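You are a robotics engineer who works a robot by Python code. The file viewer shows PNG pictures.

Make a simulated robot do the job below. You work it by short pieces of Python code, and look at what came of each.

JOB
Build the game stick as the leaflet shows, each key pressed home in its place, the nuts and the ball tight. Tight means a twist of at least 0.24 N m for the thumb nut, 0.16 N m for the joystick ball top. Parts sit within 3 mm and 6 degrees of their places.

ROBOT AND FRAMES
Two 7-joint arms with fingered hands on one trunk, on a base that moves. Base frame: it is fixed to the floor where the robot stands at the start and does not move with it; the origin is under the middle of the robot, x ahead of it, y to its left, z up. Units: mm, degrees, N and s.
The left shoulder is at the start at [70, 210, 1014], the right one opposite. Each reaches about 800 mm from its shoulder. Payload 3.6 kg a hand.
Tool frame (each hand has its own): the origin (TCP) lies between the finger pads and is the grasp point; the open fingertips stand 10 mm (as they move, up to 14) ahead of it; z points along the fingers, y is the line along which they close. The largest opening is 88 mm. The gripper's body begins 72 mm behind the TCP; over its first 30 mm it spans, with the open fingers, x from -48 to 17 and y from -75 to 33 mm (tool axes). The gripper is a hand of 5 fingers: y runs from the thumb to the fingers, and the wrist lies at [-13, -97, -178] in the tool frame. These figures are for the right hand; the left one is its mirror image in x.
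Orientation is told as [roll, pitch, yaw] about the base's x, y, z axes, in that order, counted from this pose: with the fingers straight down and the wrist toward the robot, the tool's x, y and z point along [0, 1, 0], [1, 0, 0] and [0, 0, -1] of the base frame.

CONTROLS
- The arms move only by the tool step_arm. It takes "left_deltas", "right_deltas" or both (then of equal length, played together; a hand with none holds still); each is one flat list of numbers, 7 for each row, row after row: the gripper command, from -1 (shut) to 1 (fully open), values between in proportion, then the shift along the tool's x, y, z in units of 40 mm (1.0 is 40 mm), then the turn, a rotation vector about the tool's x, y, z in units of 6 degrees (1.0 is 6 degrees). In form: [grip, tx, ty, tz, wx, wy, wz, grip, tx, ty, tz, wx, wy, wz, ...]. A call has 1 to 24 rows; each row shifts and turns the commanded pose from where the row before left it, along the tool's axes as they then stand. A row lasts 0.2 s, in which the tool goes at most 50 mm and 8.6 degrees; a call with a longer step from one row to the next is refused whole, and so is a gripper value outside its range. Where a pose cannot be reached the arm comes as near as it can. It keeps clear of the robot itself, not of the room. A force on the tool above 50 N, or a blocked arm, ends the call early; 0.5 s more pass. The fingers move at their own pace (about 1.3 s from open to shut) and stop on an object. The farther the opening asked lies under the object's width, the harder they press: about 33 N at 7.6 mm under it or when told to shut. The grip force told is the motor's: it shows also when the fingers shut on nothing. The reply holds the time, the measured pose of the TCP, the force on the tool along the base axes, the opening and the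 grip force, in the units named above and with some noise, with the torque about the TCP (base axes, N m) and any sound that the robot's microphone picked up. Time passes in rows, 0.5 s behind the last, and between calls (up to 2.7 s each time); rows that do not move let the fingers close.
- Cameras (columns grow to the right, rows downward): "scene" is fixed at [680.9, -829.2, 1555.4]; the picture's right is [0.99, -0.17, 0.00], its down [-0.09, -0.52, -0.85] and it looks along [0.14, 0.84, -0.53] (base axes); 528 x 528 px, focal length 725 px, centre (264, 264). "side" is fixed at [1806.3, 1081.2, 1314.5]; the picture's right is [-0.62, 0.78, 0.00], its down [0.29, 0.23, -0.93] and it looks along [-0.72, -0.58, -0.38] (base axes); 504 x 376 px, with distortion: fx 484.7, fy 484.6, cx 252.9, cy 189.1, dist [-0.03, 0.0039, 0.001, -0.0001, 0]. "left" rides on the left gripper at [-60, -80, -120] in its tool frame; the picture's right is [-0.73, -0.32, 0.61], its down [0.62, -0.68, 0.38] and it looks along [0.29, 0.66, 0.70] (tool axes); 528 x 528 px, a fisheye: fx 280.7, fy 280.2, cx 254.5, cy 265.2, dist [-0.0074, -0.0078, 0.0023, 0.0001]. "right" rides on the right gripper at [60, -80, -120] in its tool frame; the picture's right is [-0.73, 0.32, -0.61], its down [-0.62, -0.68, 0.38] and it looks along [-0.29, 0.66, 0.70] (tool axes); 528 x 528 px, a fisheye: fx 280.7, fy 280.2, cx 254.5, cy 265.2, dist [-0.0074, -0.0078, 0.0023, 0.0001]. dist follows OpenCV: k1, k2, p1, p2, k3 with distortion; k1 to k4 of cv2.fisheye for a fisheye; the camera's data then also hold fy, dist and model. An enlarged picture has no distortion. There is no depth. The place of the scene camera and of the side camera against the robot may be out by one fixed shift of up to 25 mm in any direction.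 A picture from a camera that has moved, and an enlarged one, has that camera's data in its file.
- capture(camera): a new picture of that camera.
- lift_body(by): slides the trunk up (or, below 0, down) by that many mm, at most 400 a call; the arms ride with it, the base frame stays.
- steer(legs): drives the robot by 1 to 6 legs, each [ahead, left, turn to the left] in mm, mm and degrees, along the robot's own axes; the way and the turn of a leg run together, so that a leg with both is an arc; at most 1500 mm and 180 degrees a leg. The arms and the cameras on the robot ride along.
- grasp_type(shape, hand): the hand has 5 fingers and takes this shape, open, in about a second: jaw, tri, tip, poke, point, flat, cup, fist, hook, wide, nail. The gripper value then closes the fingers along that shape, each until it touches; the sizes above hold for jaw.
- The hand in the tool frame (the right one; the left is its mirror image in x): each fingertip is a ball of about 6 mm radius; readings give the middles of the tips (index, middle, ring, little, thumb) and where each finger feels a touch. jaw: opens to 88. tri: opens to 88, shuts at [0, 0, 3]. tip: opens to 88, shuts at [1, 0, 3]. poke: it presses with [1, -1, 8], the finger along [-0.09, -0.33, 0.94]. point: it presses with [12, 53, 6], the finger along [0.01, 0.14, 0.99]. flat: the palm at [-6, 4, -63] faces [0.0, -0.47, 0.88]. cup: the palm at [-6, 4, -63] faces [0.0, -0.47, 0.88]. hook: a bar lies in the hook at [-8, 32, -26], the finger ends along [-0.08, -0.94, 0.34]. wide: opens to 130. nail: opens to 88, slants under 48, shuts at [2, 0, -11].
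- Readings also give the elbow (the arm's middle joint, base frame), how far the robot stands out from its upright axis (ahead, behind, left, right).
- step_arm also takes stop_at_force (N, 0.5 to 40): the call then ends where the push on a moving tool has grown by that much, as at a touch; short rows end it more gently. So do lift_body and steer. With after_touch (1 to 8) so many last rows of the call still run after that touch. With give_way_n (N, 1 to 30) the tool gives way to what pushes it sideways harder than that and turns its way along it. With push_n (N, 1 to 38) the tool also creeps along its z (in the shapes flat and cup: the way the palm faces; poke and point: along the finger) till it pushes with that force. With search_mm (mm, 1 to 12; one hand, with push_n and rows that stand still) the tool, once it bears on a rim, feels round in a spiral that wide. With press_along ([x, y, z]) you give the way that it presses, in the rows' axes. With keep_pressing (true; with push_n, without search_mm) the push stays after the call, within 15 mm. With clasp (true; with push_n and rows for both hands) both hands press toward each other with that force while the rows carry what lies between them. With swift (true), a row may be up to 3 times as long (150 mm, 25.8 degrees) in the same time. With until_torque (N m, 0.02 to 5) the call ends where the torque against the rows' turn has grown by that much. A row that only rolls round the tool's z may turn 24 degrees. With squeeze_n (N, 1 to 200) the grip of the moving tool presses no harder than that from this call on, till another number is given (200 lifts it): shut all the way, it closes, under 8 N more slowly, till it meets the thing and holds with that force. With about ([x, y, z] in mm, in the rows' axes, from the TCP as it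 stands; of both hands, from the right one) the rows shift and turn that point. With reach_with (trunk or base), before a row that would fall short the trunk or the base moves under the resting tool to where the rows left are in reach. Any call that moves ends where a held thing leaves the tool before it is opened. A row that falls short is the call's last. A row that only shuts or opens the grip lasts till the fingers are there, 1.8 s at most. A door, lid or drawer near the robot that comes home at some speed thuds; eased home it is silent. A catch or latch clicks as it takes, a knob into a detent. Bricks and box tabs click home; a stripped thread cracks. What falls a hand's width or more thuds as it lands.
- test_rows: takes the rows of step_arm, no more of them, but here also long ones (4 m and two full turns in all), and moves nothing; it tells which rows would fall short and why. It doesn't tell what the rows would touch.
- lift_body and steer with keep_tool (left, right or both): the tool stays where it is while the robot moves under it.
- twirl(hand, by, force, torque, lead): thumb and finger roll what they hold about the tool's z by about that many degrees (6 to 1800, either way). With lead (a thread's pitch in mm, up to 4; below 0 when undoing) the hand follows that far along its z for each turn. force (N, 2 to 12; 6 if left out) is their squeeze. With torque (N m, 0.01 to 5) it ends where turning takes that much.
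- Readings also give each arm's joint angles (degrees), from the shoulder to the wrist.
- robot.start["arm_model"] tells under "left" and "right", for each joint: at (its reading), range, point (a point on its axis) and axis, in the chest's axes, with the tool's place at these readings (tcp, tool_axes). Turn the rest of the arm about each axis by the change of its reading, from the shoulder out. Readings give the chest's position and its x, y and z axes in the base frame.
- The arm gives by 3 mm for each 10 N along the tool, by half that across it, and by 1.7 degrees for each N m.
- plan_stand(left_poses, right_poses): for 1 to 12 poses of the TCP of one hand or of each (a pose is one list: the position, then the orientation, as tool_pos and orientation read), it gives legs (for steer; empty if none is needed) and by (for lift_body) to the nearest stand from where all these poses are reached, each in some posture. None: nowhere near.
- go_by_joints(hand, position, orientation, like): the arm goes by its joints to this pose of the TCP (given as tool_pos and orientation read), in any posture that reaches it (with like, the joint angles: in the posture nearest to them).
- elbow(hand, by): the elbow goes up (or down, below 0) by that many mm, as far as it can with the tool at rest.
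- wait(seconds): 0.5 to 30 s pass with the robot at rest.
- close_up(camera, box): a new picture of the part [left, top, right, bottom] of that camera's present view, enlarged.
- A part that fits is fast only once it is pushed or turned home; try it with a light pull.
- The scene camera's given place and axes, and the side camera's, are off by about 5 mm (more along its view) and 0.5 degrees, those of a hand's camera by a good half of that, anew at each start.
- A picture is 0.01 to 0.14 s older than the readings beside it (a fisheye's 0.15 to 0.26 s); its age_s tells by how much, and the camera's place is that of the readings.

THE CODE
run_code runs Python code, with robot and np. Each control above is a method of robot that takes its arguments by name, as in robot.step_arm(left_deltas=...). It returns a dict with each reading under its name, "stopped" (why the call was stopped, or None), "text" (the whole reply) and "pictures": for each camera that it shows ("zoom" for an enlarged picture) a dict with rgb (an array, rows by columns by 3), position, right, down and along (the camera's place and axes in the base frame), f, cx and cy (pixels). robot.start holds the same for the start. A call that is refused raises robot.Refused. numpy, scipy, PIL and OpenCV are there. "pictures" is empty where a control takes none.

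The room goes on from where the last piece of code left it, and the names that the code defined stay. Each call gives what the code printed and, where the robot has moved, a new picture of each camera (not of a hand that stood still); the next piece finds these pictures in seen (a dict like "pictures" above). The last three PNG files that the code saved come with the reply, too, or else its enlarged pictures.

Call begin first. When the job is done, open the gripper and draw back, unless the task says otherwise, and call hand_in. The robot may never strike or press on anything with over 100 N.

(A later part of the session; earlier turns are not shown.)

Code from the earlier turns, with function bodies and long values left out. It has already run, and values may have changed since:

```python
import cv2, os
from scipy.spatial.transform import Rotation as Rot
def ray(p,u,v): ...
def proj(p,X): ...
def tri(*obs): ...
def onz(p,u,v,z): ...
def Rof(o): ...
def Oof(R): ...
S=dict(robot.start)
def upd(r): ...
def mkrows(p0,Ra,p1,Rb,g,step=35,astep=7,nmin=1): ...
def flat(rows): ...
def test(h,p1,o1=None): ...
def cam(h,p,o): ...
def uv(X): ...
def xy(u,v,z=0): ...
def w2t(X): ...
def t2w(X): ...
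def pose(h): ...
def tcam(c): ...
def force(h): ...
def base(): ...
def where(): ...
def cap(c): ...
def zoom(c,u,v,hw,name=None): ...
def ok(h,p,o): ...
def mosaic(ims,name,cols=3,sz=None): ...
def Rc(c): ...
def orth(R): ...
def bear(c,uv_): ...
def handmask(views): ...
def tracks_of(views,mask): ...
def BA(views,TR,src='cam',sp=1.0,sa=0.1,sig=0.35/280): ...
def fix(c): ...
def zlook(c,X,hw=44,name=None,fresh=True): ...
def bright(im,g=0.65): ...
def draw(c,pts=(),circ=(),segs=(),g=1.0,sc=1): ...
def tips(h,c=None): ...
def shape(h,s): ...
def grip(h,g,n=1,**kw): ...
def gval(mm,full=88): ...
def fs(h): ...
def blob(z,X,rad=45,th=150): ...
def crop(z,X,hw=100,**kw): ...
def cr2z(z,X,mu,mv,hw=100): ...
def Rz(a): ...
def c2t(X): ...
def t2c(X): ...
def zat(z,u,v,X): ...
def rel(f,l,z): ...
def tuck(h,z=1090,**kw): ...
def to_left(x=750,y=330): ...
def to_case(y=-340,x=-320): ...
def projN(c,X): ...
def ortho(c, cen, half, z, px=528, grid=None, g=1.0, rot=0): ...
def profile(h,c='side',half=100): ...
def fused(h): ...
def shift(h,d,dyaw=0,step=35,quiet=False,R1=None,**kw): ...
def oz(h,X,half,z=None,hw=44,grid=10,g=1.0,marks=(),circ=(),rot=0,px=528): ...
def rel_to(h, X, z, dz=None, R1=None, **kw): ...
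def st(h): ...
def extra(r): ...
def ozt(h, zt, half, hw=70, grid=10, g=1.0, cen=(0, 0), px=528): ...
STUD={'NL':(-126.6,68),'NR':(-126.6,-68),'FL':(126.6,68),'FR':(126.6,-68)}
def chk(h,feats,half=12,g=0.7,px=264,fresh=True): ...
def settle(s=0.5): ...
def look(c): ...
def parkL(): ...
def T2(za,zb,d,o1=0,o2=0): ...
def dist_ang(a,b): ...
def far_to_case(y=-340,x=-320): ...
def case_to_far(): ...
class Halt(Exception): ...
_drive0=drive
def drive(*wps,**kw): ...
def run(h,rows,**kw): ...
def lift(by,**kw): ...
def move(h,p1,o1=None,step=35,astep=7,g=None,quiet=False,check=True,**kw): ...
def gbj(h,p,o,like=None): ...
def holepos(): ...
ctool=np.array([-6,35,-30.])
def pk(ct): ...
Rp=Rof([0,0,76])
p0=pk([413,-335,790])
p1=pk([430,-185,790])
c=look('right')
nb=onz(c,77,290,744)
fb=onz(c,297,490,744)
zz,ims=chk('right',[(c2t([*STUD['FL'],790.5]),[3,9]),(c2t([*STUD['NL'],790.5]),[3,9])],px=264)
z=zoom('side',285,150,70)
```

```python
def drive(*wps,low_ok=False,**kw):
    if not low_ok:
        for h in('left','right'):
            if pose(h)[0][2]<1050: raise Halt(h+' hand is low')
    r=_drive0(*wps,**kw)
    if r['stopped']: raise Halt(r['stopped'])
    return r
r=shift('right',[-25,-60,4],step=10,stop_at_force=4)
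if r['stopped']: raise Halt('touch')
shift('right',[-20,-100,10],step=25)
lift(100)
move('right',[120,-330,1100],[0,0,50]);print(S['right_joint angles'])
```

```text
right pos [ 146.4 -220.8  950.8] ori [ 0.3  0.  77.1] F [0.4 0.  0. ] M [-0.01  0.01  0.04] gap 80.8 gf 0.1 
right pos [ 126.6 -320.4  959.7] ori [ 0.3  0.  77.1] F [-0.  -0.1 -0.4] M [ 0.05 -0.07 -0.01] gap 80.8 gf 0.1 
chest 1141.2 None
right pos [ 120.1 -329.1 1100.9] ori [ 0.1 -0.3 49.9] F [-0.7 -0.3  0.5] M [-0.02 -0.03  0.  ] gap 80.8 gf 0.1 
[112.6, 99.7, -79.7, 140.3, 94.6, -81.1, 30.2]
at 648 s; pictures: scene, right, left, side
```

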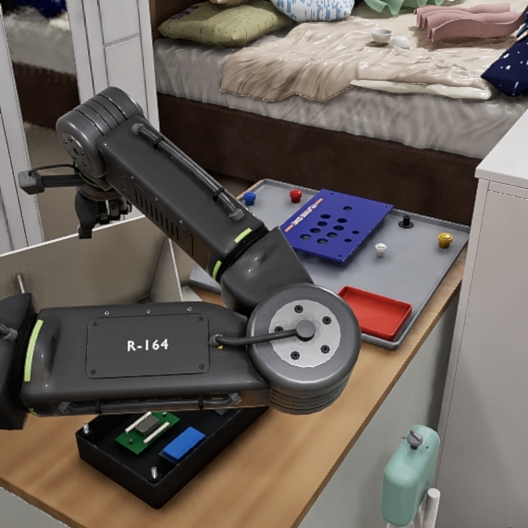

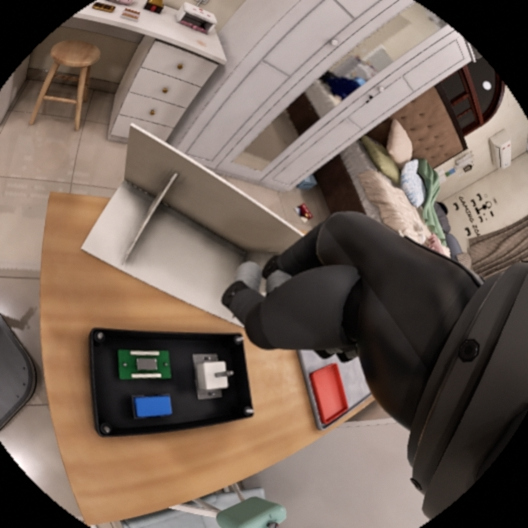

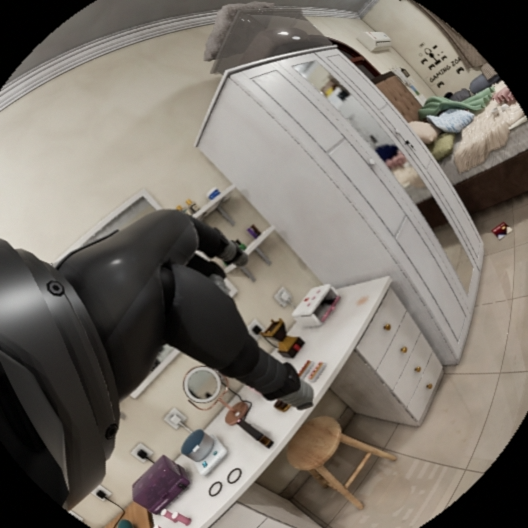

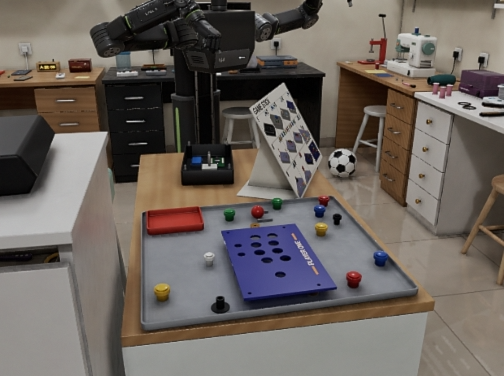

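```python
drive(('m',-400,-285));drive(('t',0))
tuck('right');drive(('m',-330,-150))
shape('left','tri')
Rl=Rof([0,0,-75]);tip=np.array([184,30,772.]);pL=tip-Rl@[0,49,3];n_=np.array([0.5,0.866,0])
move('left',[140,200,1100],Rl);print(S['left_joint angles'])
move('left',pL+25*n_+[0,0,60],Rl);move('left',pL+25*n_,Rl,step=15,stop_at_force=5)
c=look('left');print(S['left_joint angles'])
```

```text
base [-394. -289.] heading 37.4 chest z 1156.3 stop None
base [-393. -282.] heading -0.2 chest z 1156.0 stop None
right pos [  45.8 -480.3 1090.4] ori [ 0.   0.1 -0.4] F [0.8 0.6 0.3] M [-0.02 -0.01  0.01] gap 80.8 gf 0.0 
base [-330. -154.] heading 0.0 chest z 1156.2 stop None
tri [[-7.5, 50.6, 2.0], [7.0, 46.2, 3.1], [21.5, -5.2, -46.5], [31.1, -7.0, -51.9], [0.2, -49.4, 1.0]] 83.2
left pos [ 142.2  202.5 1099.8] ori [  0.2  -0.1 -75.2] F [ 0.2 -0.4  0.1] M [ 0.01 -0.    0.03] gap 86.0 gf 0.1 
[133.8, 70.6, -122.8, 87.4, 135.2, -81.1, -60.9]
left pos [183.5  98.1 836.1] ori [ -0.   -0.1 -75. ] F [ 0.2 -0.8  0.4] M [-0.01  0.03  0.02] gap 86.0 gf 0.0 
left pos [183.7  98.2 774.8] ori [  0.1  -0.1 -75. ] F [ 0.1 -0.1 -0.1] M [-0.02 -0.03  0.03] gap 86.0 gf 0.0 
[83.1, 53.2, -117.8, 81.4, 135.7, -37.6, -77.8]
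at 668 s; pictures: scene, right, left, side
```

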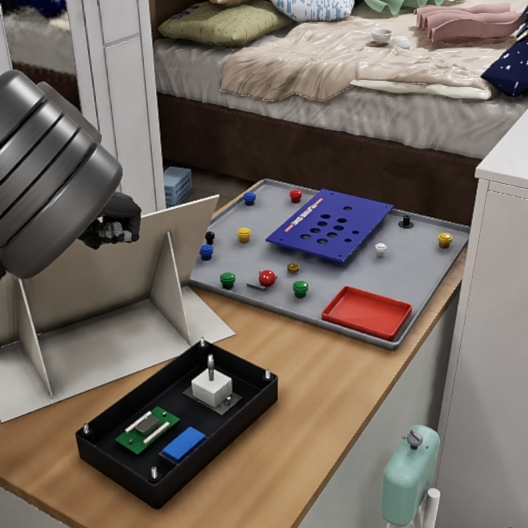

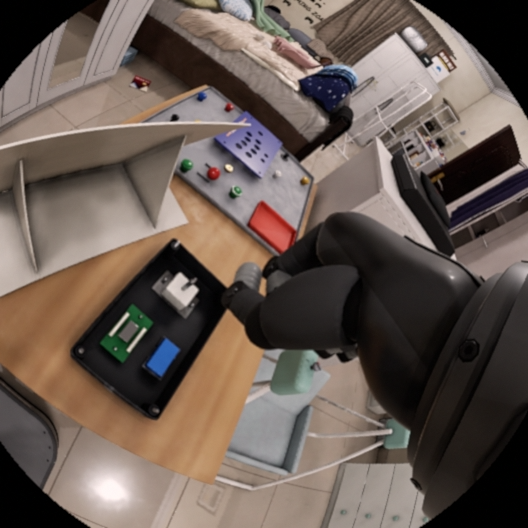

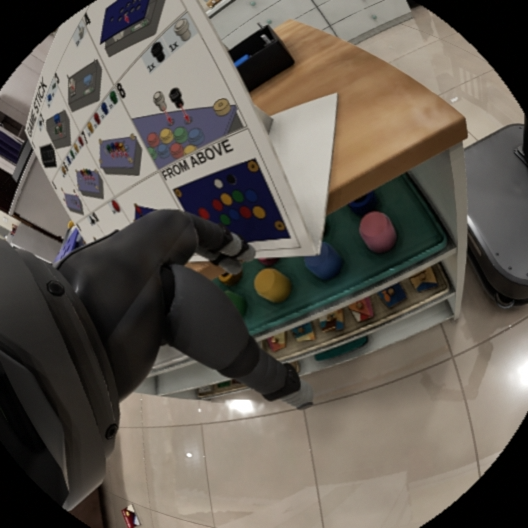

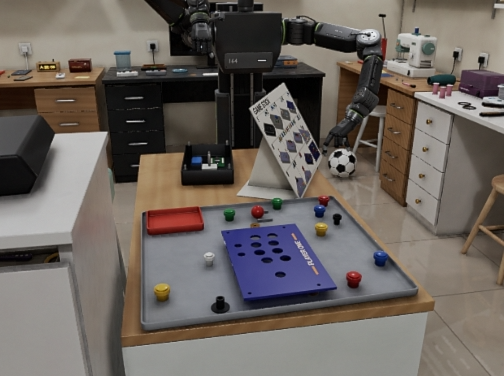

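```python
r=shift('left',-75*n_,step=5,stop_at_force=12)
print(S['right_joint angles'],w2t(S['right_elbow']))
```

```text
left pos [146.8  33.2 774.1] ori [ -0.1   0.2 -74.9] F [0.2 0.1 0. ] M [-0.   -0.01  0.04] gap 85.0 gf 0.0 
[-16.6, 134.5, 31.8, 132.1, 89.9, -51.5, 74.0] [-171.24 -570.16 1361.1 ]
at 671 s; pictures: scene, left, side
```

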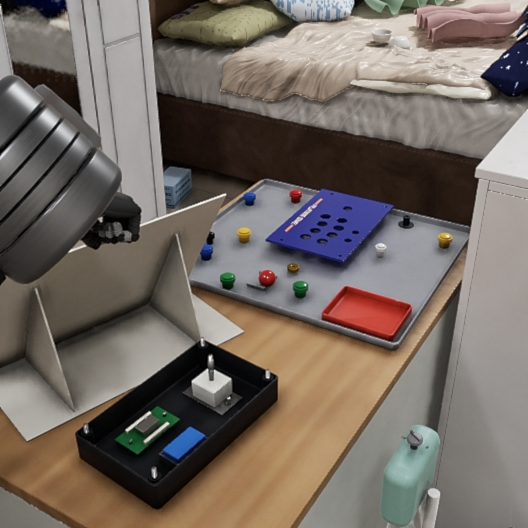

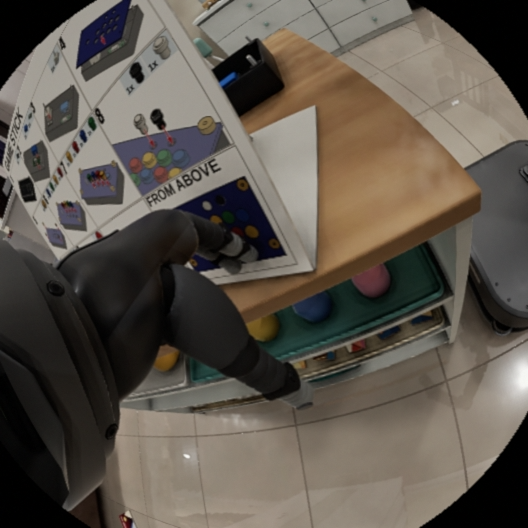

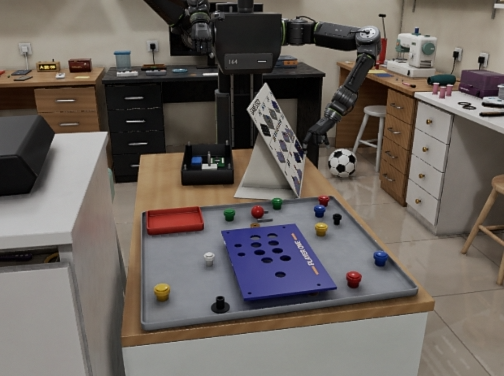

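```python
def leaf(nbpx,fbpx):
    s=tcam(seen['scene']);nb=onz(s,*nbpx,757)+[5,-3,0];fb=onz(s,*fbpx,757)+[5,-1,0]
    d=(fb-nb)/np.linalg.norm(fb-nb);n=np.array([-d[1],d[0],0])
    print('near back',nb.round(),'far back',fb.round(),dist_ang(nb,fb),'far front',(fb+188*n).round(),'centre',((nb+fb)/2+94*n).round())
    return nb,fb,d,n
nb,fb,d_,nn=leaf((27,441),(244,332))
c=look('left');print(onz(c,316,106,744),onz(c,317,271,744))
```

```text
near back [  60. -183.  757.] far back [ 457. -312.  757.] (417.8, -18.0) far front [ 515. -133.  757.] centre [ 288. -158.  757.]
[  61.62 -171.59  744.  ] [119.27   5.32 744.  ]
at 672 s; pictures: scene, side
```

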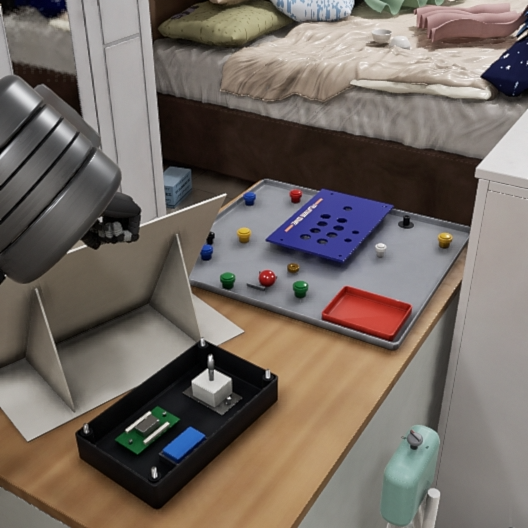

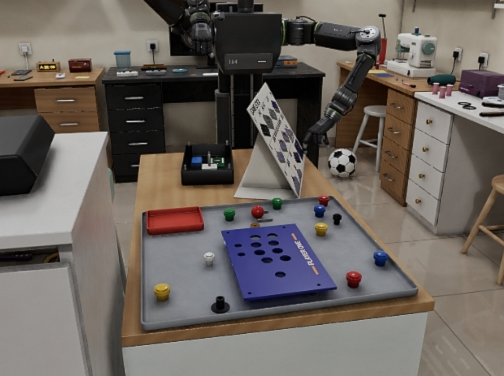

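```python
r=shift('left',[-14,-33,0],step=5,stop_at_force=12)
c=look('left');z=zoom('left',300,190,110)
shift('left',[10,50,5],step=15);move('left',[140,200,1100]);parkL()
print(S['left_joint angles'],S['right_joint angles'])
```

```text
left pos [132.4   1.3 774.4] ori [ -0.1   0.2 -74.9] F [ 1.2  0.3 -0.6] M [0.02 0.03 0.  ] gap 85.2 gf 0.0 
left pos [141.3  50.5 777.1] ori [ -0.2   0.2 -74.9] F [ 0.3 -1.2  0. ] M [-0.02 -0.01  0.  ] gap 85.6 gf 0.1 
left pos [ 139.6  200.9 1099.8] ori [ -0.1   0.2 -74.9] F [ 0.4 -0.5  0. ] M [ 0.02 -0.02 -0.03] gap 85.6 gf 0.0 
left pos [ 139.8  214.5 1291.5] ori [ -0.3 -40.2  10.1] F [-0.2 -0.4  0.4] M [0.02 0.01 0.04] gap 85.6 gf 0.0 
[154.4, 83.5, -109.2, 123.9, 62.5, -72.1, 50.2] [-16.4, 134.6, 32.0, 131.6, 90.7, -51.7, 73.3]
at 683 s; pictures: scene, left, side, 742_zoom.png
```

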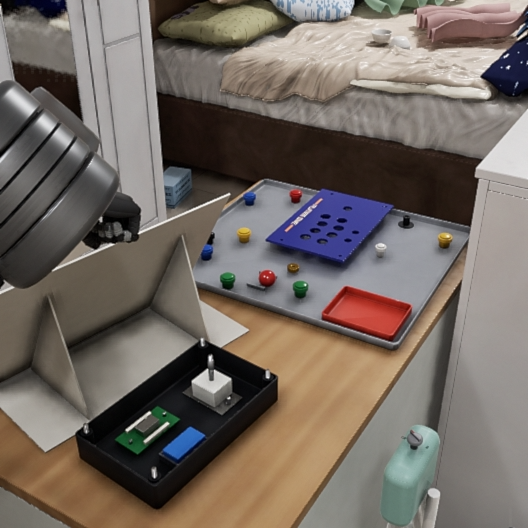

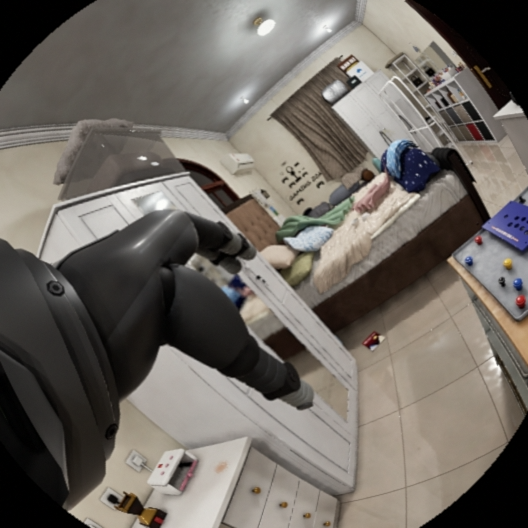

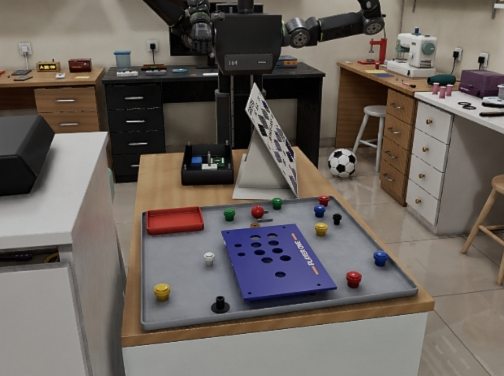

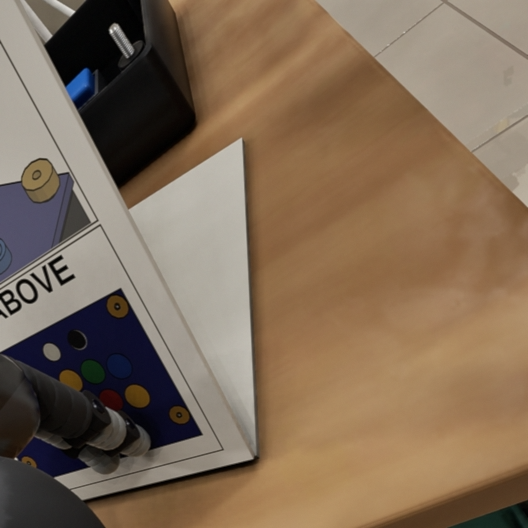

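```python
nb,fb,d_,nn=leaf((48,450),(249,330))
drive(('m',-700,-300))
JR=[137,61.5,-118,133,80,-73,72]
b,a=base();gbj('right',rel(460,-180,1090),[0,0,a],like=JR)
```

```text
near back [  63. -223.  757.] far back [ 467. -316.  757.] (414.4, -13.0) far front [ 509. -133.  757.] centre [ 286. -178.  757.]
base [-699. -298.] heading -0.1 chest z 1144.9 stop None
right pos [-240.1 -478.8 1092. ] ori [-0.1 -0.1 -0.1] F [-0.  -0.3  0.1] M [0.05 0.04 0.02] gap 80.8 gf 0.0 
[143.9, 52.4, -125.7, 127.8, 84.2, -66.3, 73.4]
at 691 s; pictures: scene, right, left, side
```

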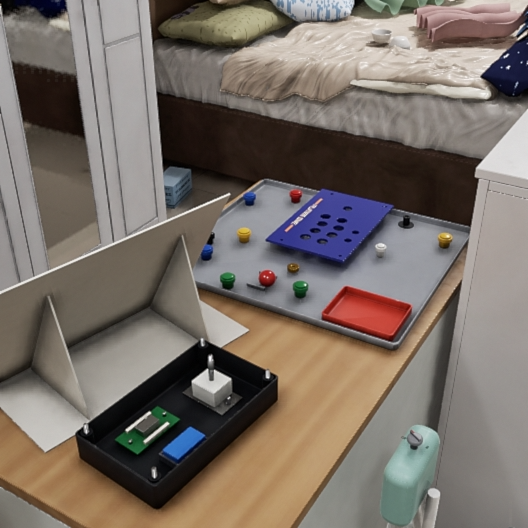

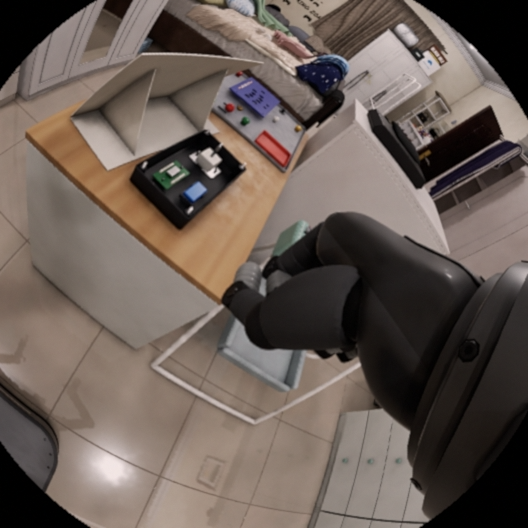

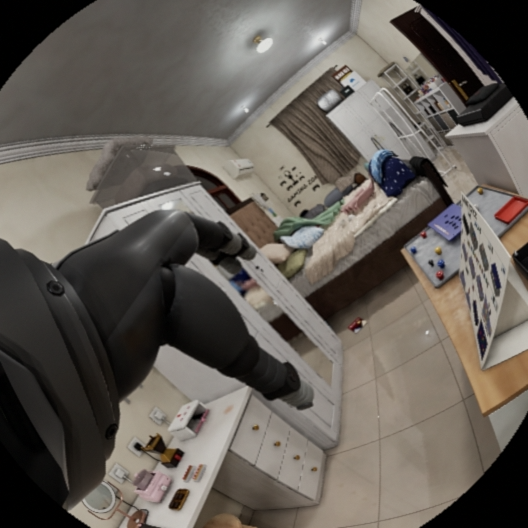

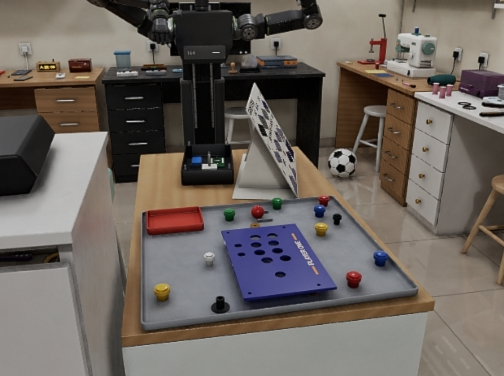

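```python
drive(('t',30));drive(('m',-450,-290));drive(('t',30),('m',-340,-290))
st('right')
Rp=Rof([0,0,76])
move('right',[330,-380,1080],[0,0,60]);print(S['right_joint angles'])
lift(-70)
p0=pk([388,-300,835]);p1=pk([400,-185,835]);print(p0,p1)
print(test('right',p1,Rp).split('\n')[0][:200])
move('right',p0+[0,-30,100],Rp);move('right',p0+[0,-5,0],Rp,step=15,stop_at_force=4)
c=look('right')
```

```text
base [-696. -295.] heading 30.2 chest z 1145.9 stop None
base [-453. -290.] heading 30.2 chest z 1146.1 stop None
base [-341. -291.] heading 30.2 chest z 1145.1 stop None
right pos [ 146.5 -215.9 1089.4] ori [-0.1 -0.1 30.1] F [-0.4  0.5  0.6] M [0.01 0.01 0.01] gap 80.8 gf 0.0 
right pos [ 330.4 -381.8 1079. ] ori [ 0.1  0.1 60.1] F [-1.1 -1.1 -0.1] M [-0.02 -0.02  0.  ] gap 80.8 gf 0.0 
[126.7, 73.0, -116.3, 84.6, 112.5, -65.3, -21.7]
chest 1075.2 None
[ 373.71 -332.51  805.  ] [ 385.71 -217.51  805.  ]
every row is in reach
right pos [ 371.6 -360.3  903.3] ori [-0.  -0.4 76.2] F [-0.3  0.1 -0.9] M [ 0.02  0.03 -0.02] gap 80.8 gf 0.1 
right pos [ 375.9 -338.4  804.2] ori [ 0.1  0.5 76. ] F [ 0.2 -1.  -0.2] M [-0.01  0.01  0.01] gap 80.8 gf 0.0
at 708 s; pictures: scene, right, left, side
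```

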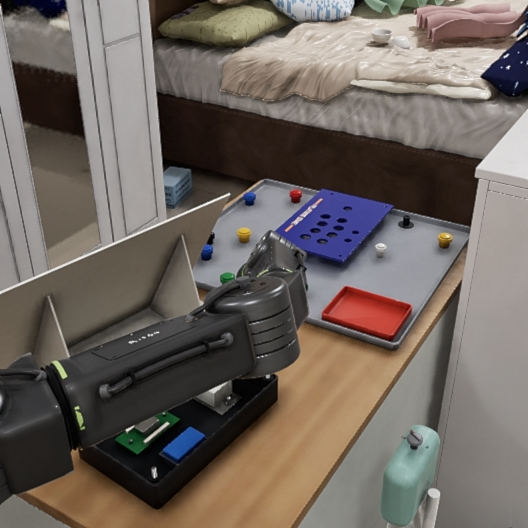

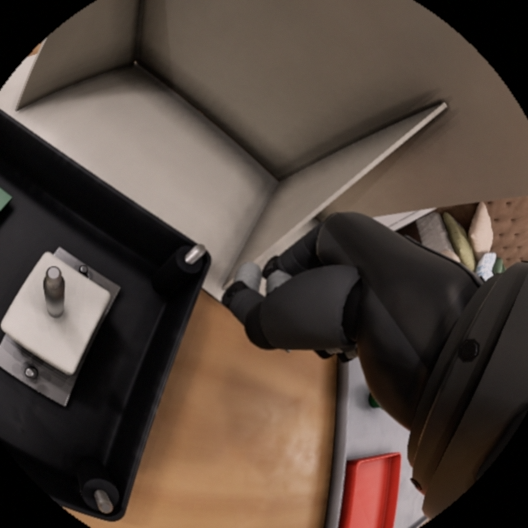

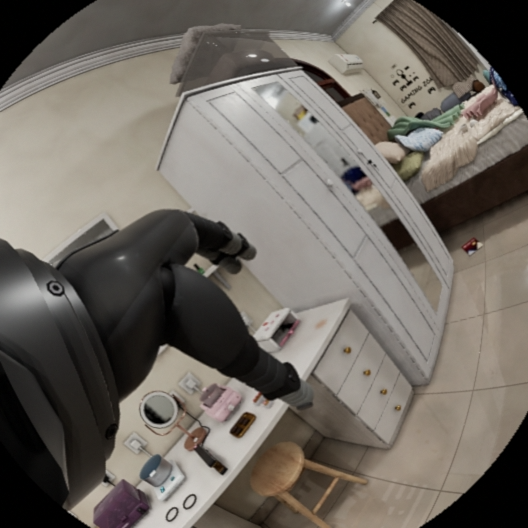

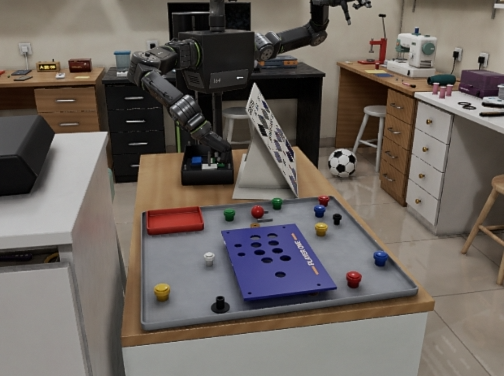

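```python
print(onz(c,279,181,745),onz(c,225,287,745))
r=shift('right',[8,85,0],step=5,stop_at_force=10)
c=look('right')
```

```text
[ 427.4  -113.12  745.  ] [ 388.71 -286.12  745.  ]
right pos [ 384.  -253.8  805.8] ori [-0.1  0.4 76.2] F [0.1 0.6 0.1] M [-0.02  0.01 -0.01] gap 80.8 gf 0.1
at 712 s; pictures: scene, right, side
```

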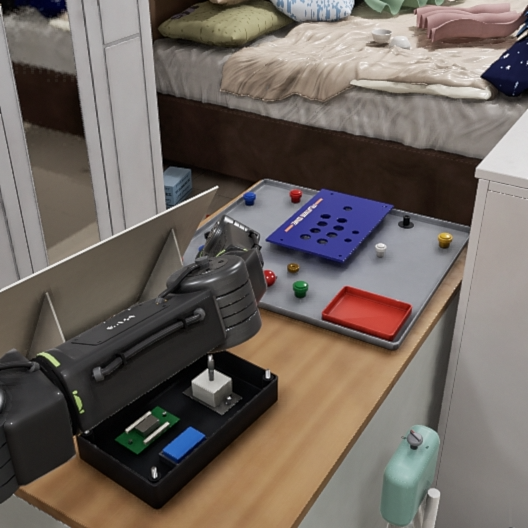

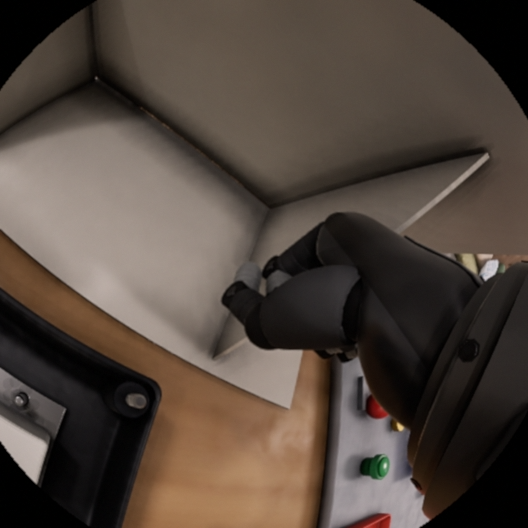

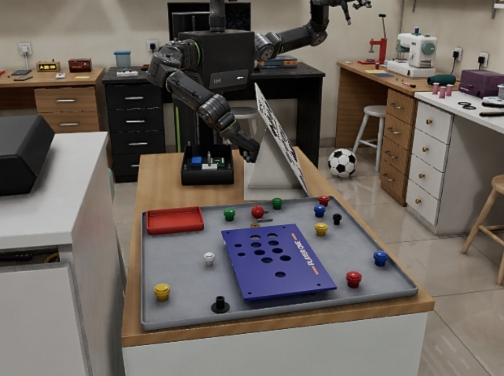

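```python
fb=onz(c,289,407,744);e=onz(c,0,230,744);print(fb,e,dist_ang(e,fb))
rem=(-224-fb[1])*0.8;print(rem)
r=shift('right',[3,min(rem,40),0],step=5,stop_at_force=10)
shift('right',[-10,-130,10],step=20);move('right',[300,-400,950],[0,0,45])
c=look('right')
```

```text
[ 482.48 -282.82  744.  ] [ 223.57 -244.12  744.  ] (261.8, -8.5)
47.05623212595838
right pos [ 388.3 -214.9  804.6] ori [-0.   0.3 76. ] F [ 0.5 -0.5 -0.7] M [ 0.05 -0.02  0.01] gap 80.8 gf 0.1 
right pos [ 376.4 -344.5  813.9] ori [-0.1  0.4 76.2] F [-0.7 -0.7  0.4] M [0.02 0.03 0.  ] gap 80.8 gf 0.0 
right pos [ 302.  -399.1  948.5] ori [-0.1 -0.3 44.6] F [ 0.1 -0.2  0.2] M [-0.01 -0.02  0.  ] gap 80.8 gf 0.1
at 719 s; pictures: scene, right, side
```

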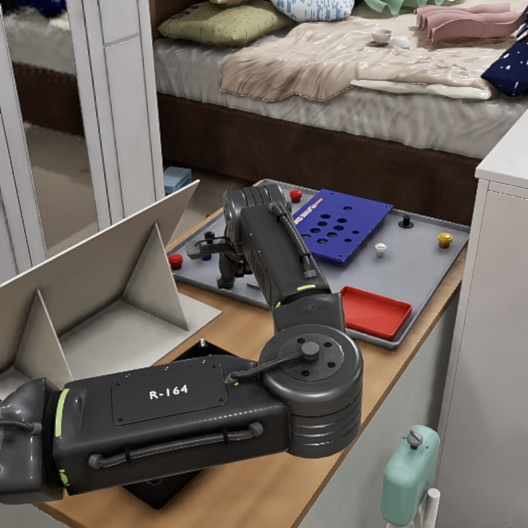

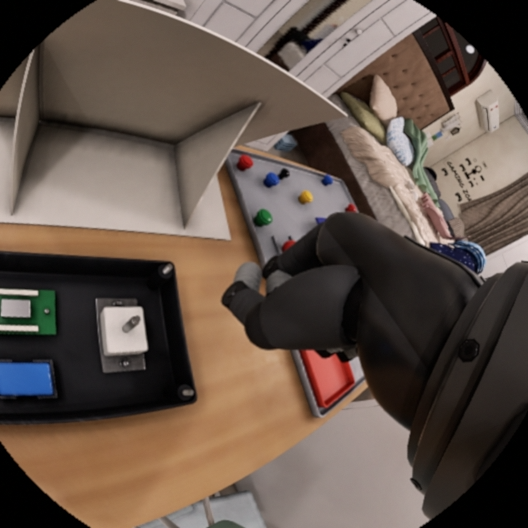

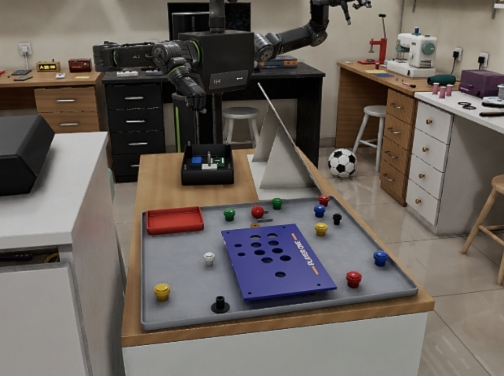

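```python
fb=onz(c,230,239,744);e=onz(c,0,223,744);print(fb,e,dist_ang(e,fb))
lift(70);move('right',[250,-400,1090],[0,0,30]);shape('right','tip')
drive(('m',-460,-300),('t',0));b,a=base();move('right',rel(460,-190,1090),[0,0,a]);print(S['right_joint angles'])
def tuck(h,z=1090,**kw):
    b,a=base();p,R=pose(h)
    if p[2]<z-60: move(h,[p[0],p[1],min(z,p[2]+120)],quiet=True,**kw)
    move(h,rel(470,190 if h=='left' else -190,z),[0,0,a],**kw)
to_left(900,320)
```

```text
[ 487.38 -241.4   744.  ] [ 140.42 -217.04  744.  ] (347.8, -4.0)
chest 1143.7 None
right pos [ 249.5 -400.8 1090.7] ori [ 0.   0.  29.7] F [ 0.1 -0.6  0.4] M [-0.03  0.    0.01] gap 80.8 gf 0.1 
tip [[0.8, 46.9, 2.3], [-6.5, -4.3, -41.6], [-21.0, -6.8, -48.2], [-30.5, -6.9, -53.5], [1.6, -47.4, 0.9]] 75.9
base [-462. -300.] heading -0.5 chest z 1144.4 stop None
right pos [  -2.  -494.9 1087.2] ori [ 0.1  0.2 -0.7] F [ 0.8 -0.1  0.4] M [ 0.01 -0.    0.03] gap 82.5 gf 0.2 
[135.8, 56.2, -116.8, 127.2, 82.0, -71.8, 71.3]
base [881. 433.] heading -88.3 chest z 1146.0 stop None
base [900. 321.] heading -90.3 chest z 1145.0 stop None
at 744 s; pictures: scene, right, left, side
```

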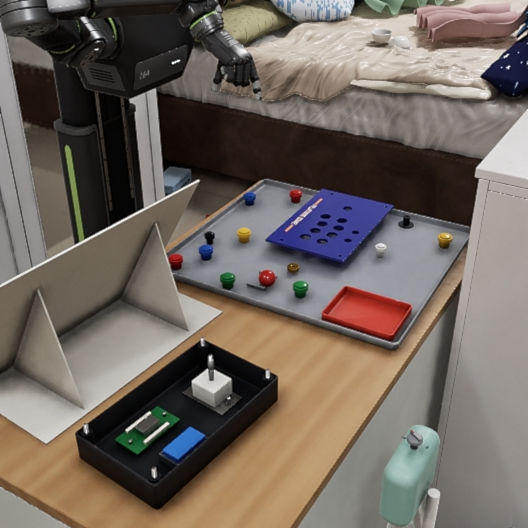

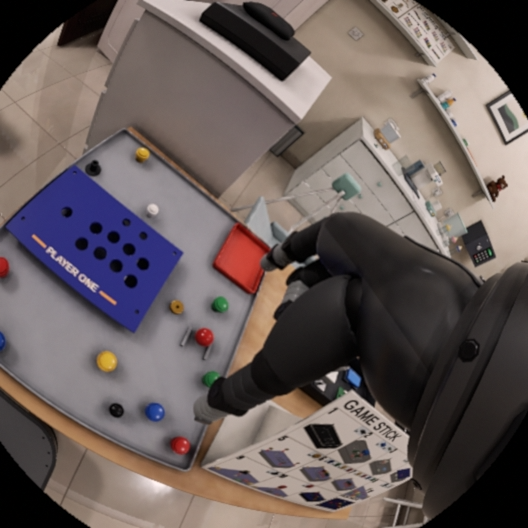

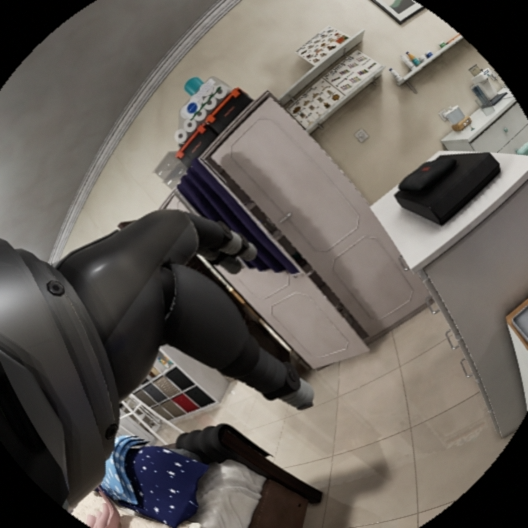

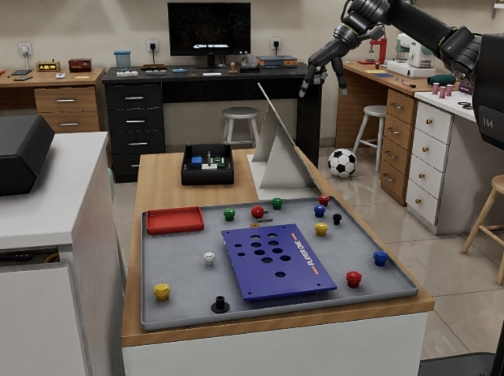

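```python
move('right',[800,-330,930],[0,0,-90]);PV1=look('right');PC=np.array([865,-291,772.]);zp1=zlook('right',PC,150)
move('right',[900,-300,880],[0,0,-45]);PV2=look('right');zp2=zlook('right',PC,160)
move('right',[790,-80,830],[0,-35,-80]);zp3=zlook('right',[865,-200,760],110)
mosaic([ortho(PV1,PC,160,772,grid=20),ortho(PV2,PC,160,772,grid=20),bright(zp3['rgb'],0.6)],'a.png',3)
```

```text
right pos [ 801.2 -330.4  931.1] ori [ -0.2   0.  -90. ] F [-0.3  0.2  0.8] M [-0.02 -0.01  0.01] gap 82.5 gf 0.0 
right pos [ 899.8 -300.8  880.2] ori [  0.1  -0.3 -45.1] F [-0.5  0.3  0. ] M [-0.03 -0.01  0.04] gap 82.5 gf 0.0 
right pos [789.3 -79.9 828.5] ori [  0.  -34.8 -79.5] F [ 0.2 -0.2  0.4] M [0.02 0.05 0.03] gap 82.5 gf 0.1
at 753 s; pictures: scene, right, side, a.png
```

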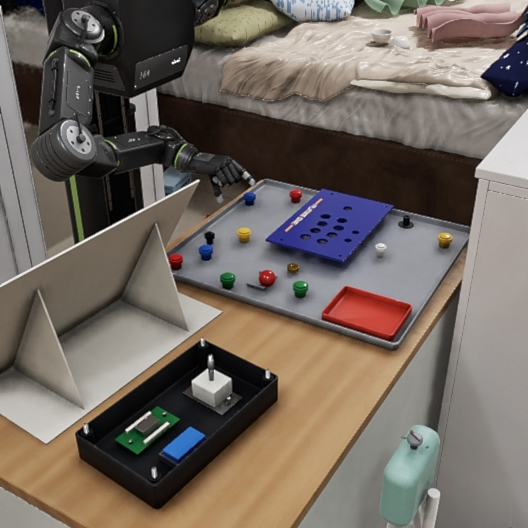

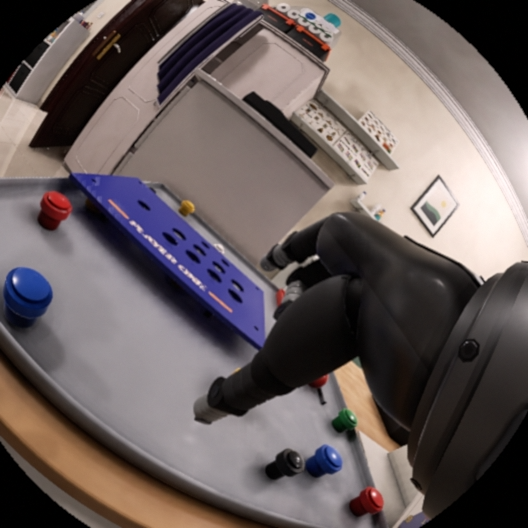

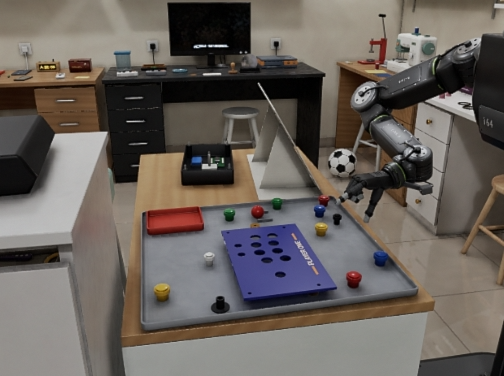

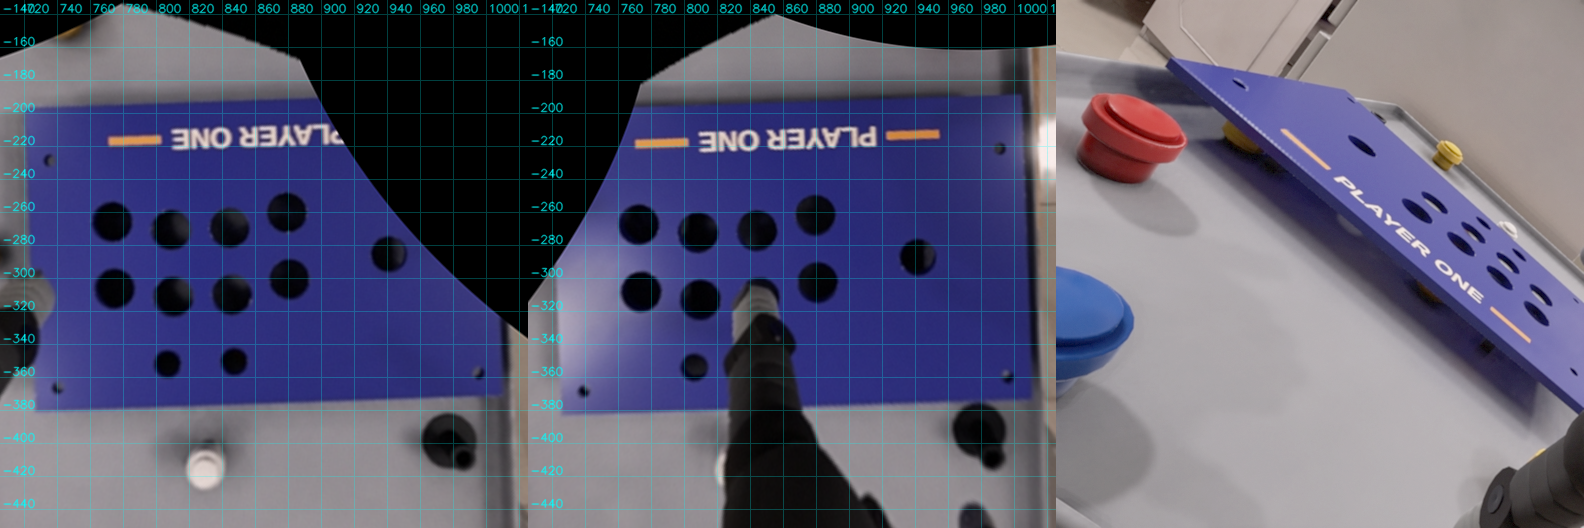

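```python
print(w2t(S['right_elbow']))
za=zlook('right',(190,295),55);zb=zlook('right',(100,210),44,fresh=False);zc=zlook('scene',(300,255),44)
mosaic([bright(za['rgb'],0.5),bright(zb['rgb'],0.5),bright(zc['rgb'],0.6)],'a.png',3)
def holes(c,z,cen,half,rmin=2.5):
    px=int(half*2*3);im=ortho(c,cen,half,z,px=px).astype(int);s=2*half/px
    blue=(im[...,2]-im[...,1]>35)&(im[...,2]>60)
    n,lab,stt,ce=cv2.connectedComponentsWithStats((~blue).astype(np.uint8));out=[]
    for i in range(1,n):
        w,h,a=stt[i,2:5]
        if a*s*s>np.pi*rmin**2 and abs(w-h)<0.15*w and a>0.7*w*h and w*s<40:
            out.append((cen[0]+(ce[i][0]-px/2+0.5)*s,cen[1]-(ce[i][1]-px/2+0.5)*s,2*np.sqrt(a/np.pi)*s))
    return np.array(out)
print(holes(PV1,774.5,PC,160));print(holes(PV2,774.5,PC,160))
```

```text
[ 462.54   91.66 1006.8 ]
[[ 736.46 -228.65    5.7 ]
 [ 878.86 -259.82   23.28]
 [ 773.97 -265.41   23.02]
 [ 844.41 -268.97   23.13]
 [ 809.3  -270.26   23.  ]
 [ 939.88 -284.85   20.7 ]
 [ 880.35 -299.86   23.26]
 [ 775.44 -305.52   22.92]
 [ 845.79 -309.09   23.07]
 [ 810.76 -310.3    22.94]
 [ 847.13 -349.24   15.41]
 [ 807.07 -350.72   15.22]
 [ 993.72 -356.34    5.95]
 [ 741.43 -364.98    5.44]]
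[[ 989.73 -220.97    6.78]
 [ 879.36 -260.76   23.46]
 [ 773.74 -266.42   23.16]
 [ 844.5  -270.04   23.34]
 [ 809.23 -271.23   23.19]
 [ 940.62 -285.98   21.1 ]
 [ 880.79 -301.03   23.34]
 [ 774.22 -306.97   24.69]
 [ 810.47 -311.6    23.34]
 [ 806.89 -352.03   15.22]
 [ 740.68 -366.12    6.36]]
at 753 s; pictures: a.png
```

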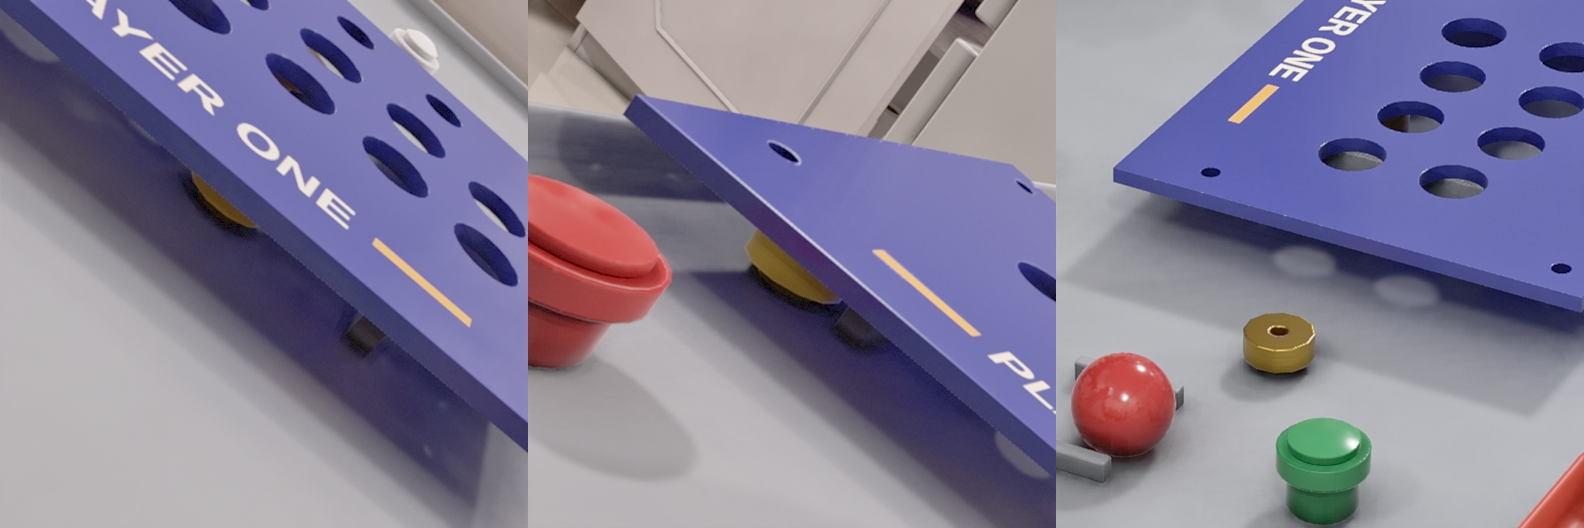

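```python
HO=dict(F1=(879.1,-260.3),F2=(844.5,-269.5),F3=(809.3,-270.7),F4=(773.9,-265.9),B1=(880.5,-300.4),B2=(845.8,-309.6),B3=(810.6,-310.9),B4=(775.3,-306.0),J=(940.2,-285.4),S1=(847.1,-349.7),S2=(807,-351.3),NL=(736.3,-229.2),FL=(989.5,-220.5),FR=(993.9,-356.8),NR=(741,-365.5))
PM={k:(Rz(-1.97)@np.array([v[0]-865.2,v[1]+293.0,0]))[:2] for k,v in HO.items()}
print({k:v.round(1).tolist() for k,v in PM.items()})
WB=np.array([862.5,-285,774.5])
move('right',[800,-150,920],[0,0,-70],g=gval(32));move('right',[WB[0],WB[1],860],[0,0,-40.6]);move('right',[WB[0],WB[1],797],[0,0,-40.6],step=15)
settle();fs('right');print(test('right',[WB[0],WB[1],768])[:30],S['right_joint angles'])
z,im=oz('right',WB,50,hw=75,rot=-40.6,circ=[([*HO[k],0],11.7) for k in('F1','F2','B1','B2')],marks=[WB]);print(z['tool'][0],Oof(z['tool'][1]))
print(holes(z,774.5,WB,60))
mosaic([z,im],'a.png',2)
```

```text
{'F1': [15.0, 32.2], 'F2': [-19.9, 24.2], 'F3': [-55.1, 24.2], 'F4': [-90.3, 30.2], 'B1': [15.0, -7.9], 'B2': [-20.0, -15.9], 'B3': [-55.2, -16.0], 'B4': [-90.3, -9.9], 'J': [75.2, 5.0], 'S1': [-20.0, -56.0], 'S2': [-60.2, -56.3], 'NL': [-126.6, 68.2], 'FL': [126.7, 68.2], 'FR': [126.4, -68.2], 'NR': [-126.6, -68.2]}
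right pos [ 799.6 -148.8  923.4] ori [ -0.1  -0.1 -69.9] F [-1.   0.1  0.3] M [0.02 0.04 0.02] gap 32.6 gf 0.0 
right pos [ 864.3 -283.2  857.8] ori [  0.   -0.1 -40.7] F [0.3 0.3 0. ] M [0.03 0.01 0.  ] gap 32.6 gf 0.1 
right pos [ 861.5 -285.9  795.7] ori [  0.    0.  -40.7] F [-1.1  0.2  0.8] M [-0.   -0.03  0.03] gap 32.6 gf 0.1 
tip gap 32.6 gf 0.0 [[-0.6, 22.1, 2.6], [-6.8, -3.1, -40.2], [-20.8, -6.2, -45.3], [-30.1, -7.3, -51.9], [0.4, -21.6, 1.4]]
every row is in reach
right fi [72.9, 24.6, -94.6, 71.9, 78.4, -37.1, 0.1]
[ 861.75 -285.64  795.16] [  0.02  -0.04 -40.74]
[[ 879.27 -261.29   24.51]]
at 759 s; pictures: scene, right, side, a.png
```

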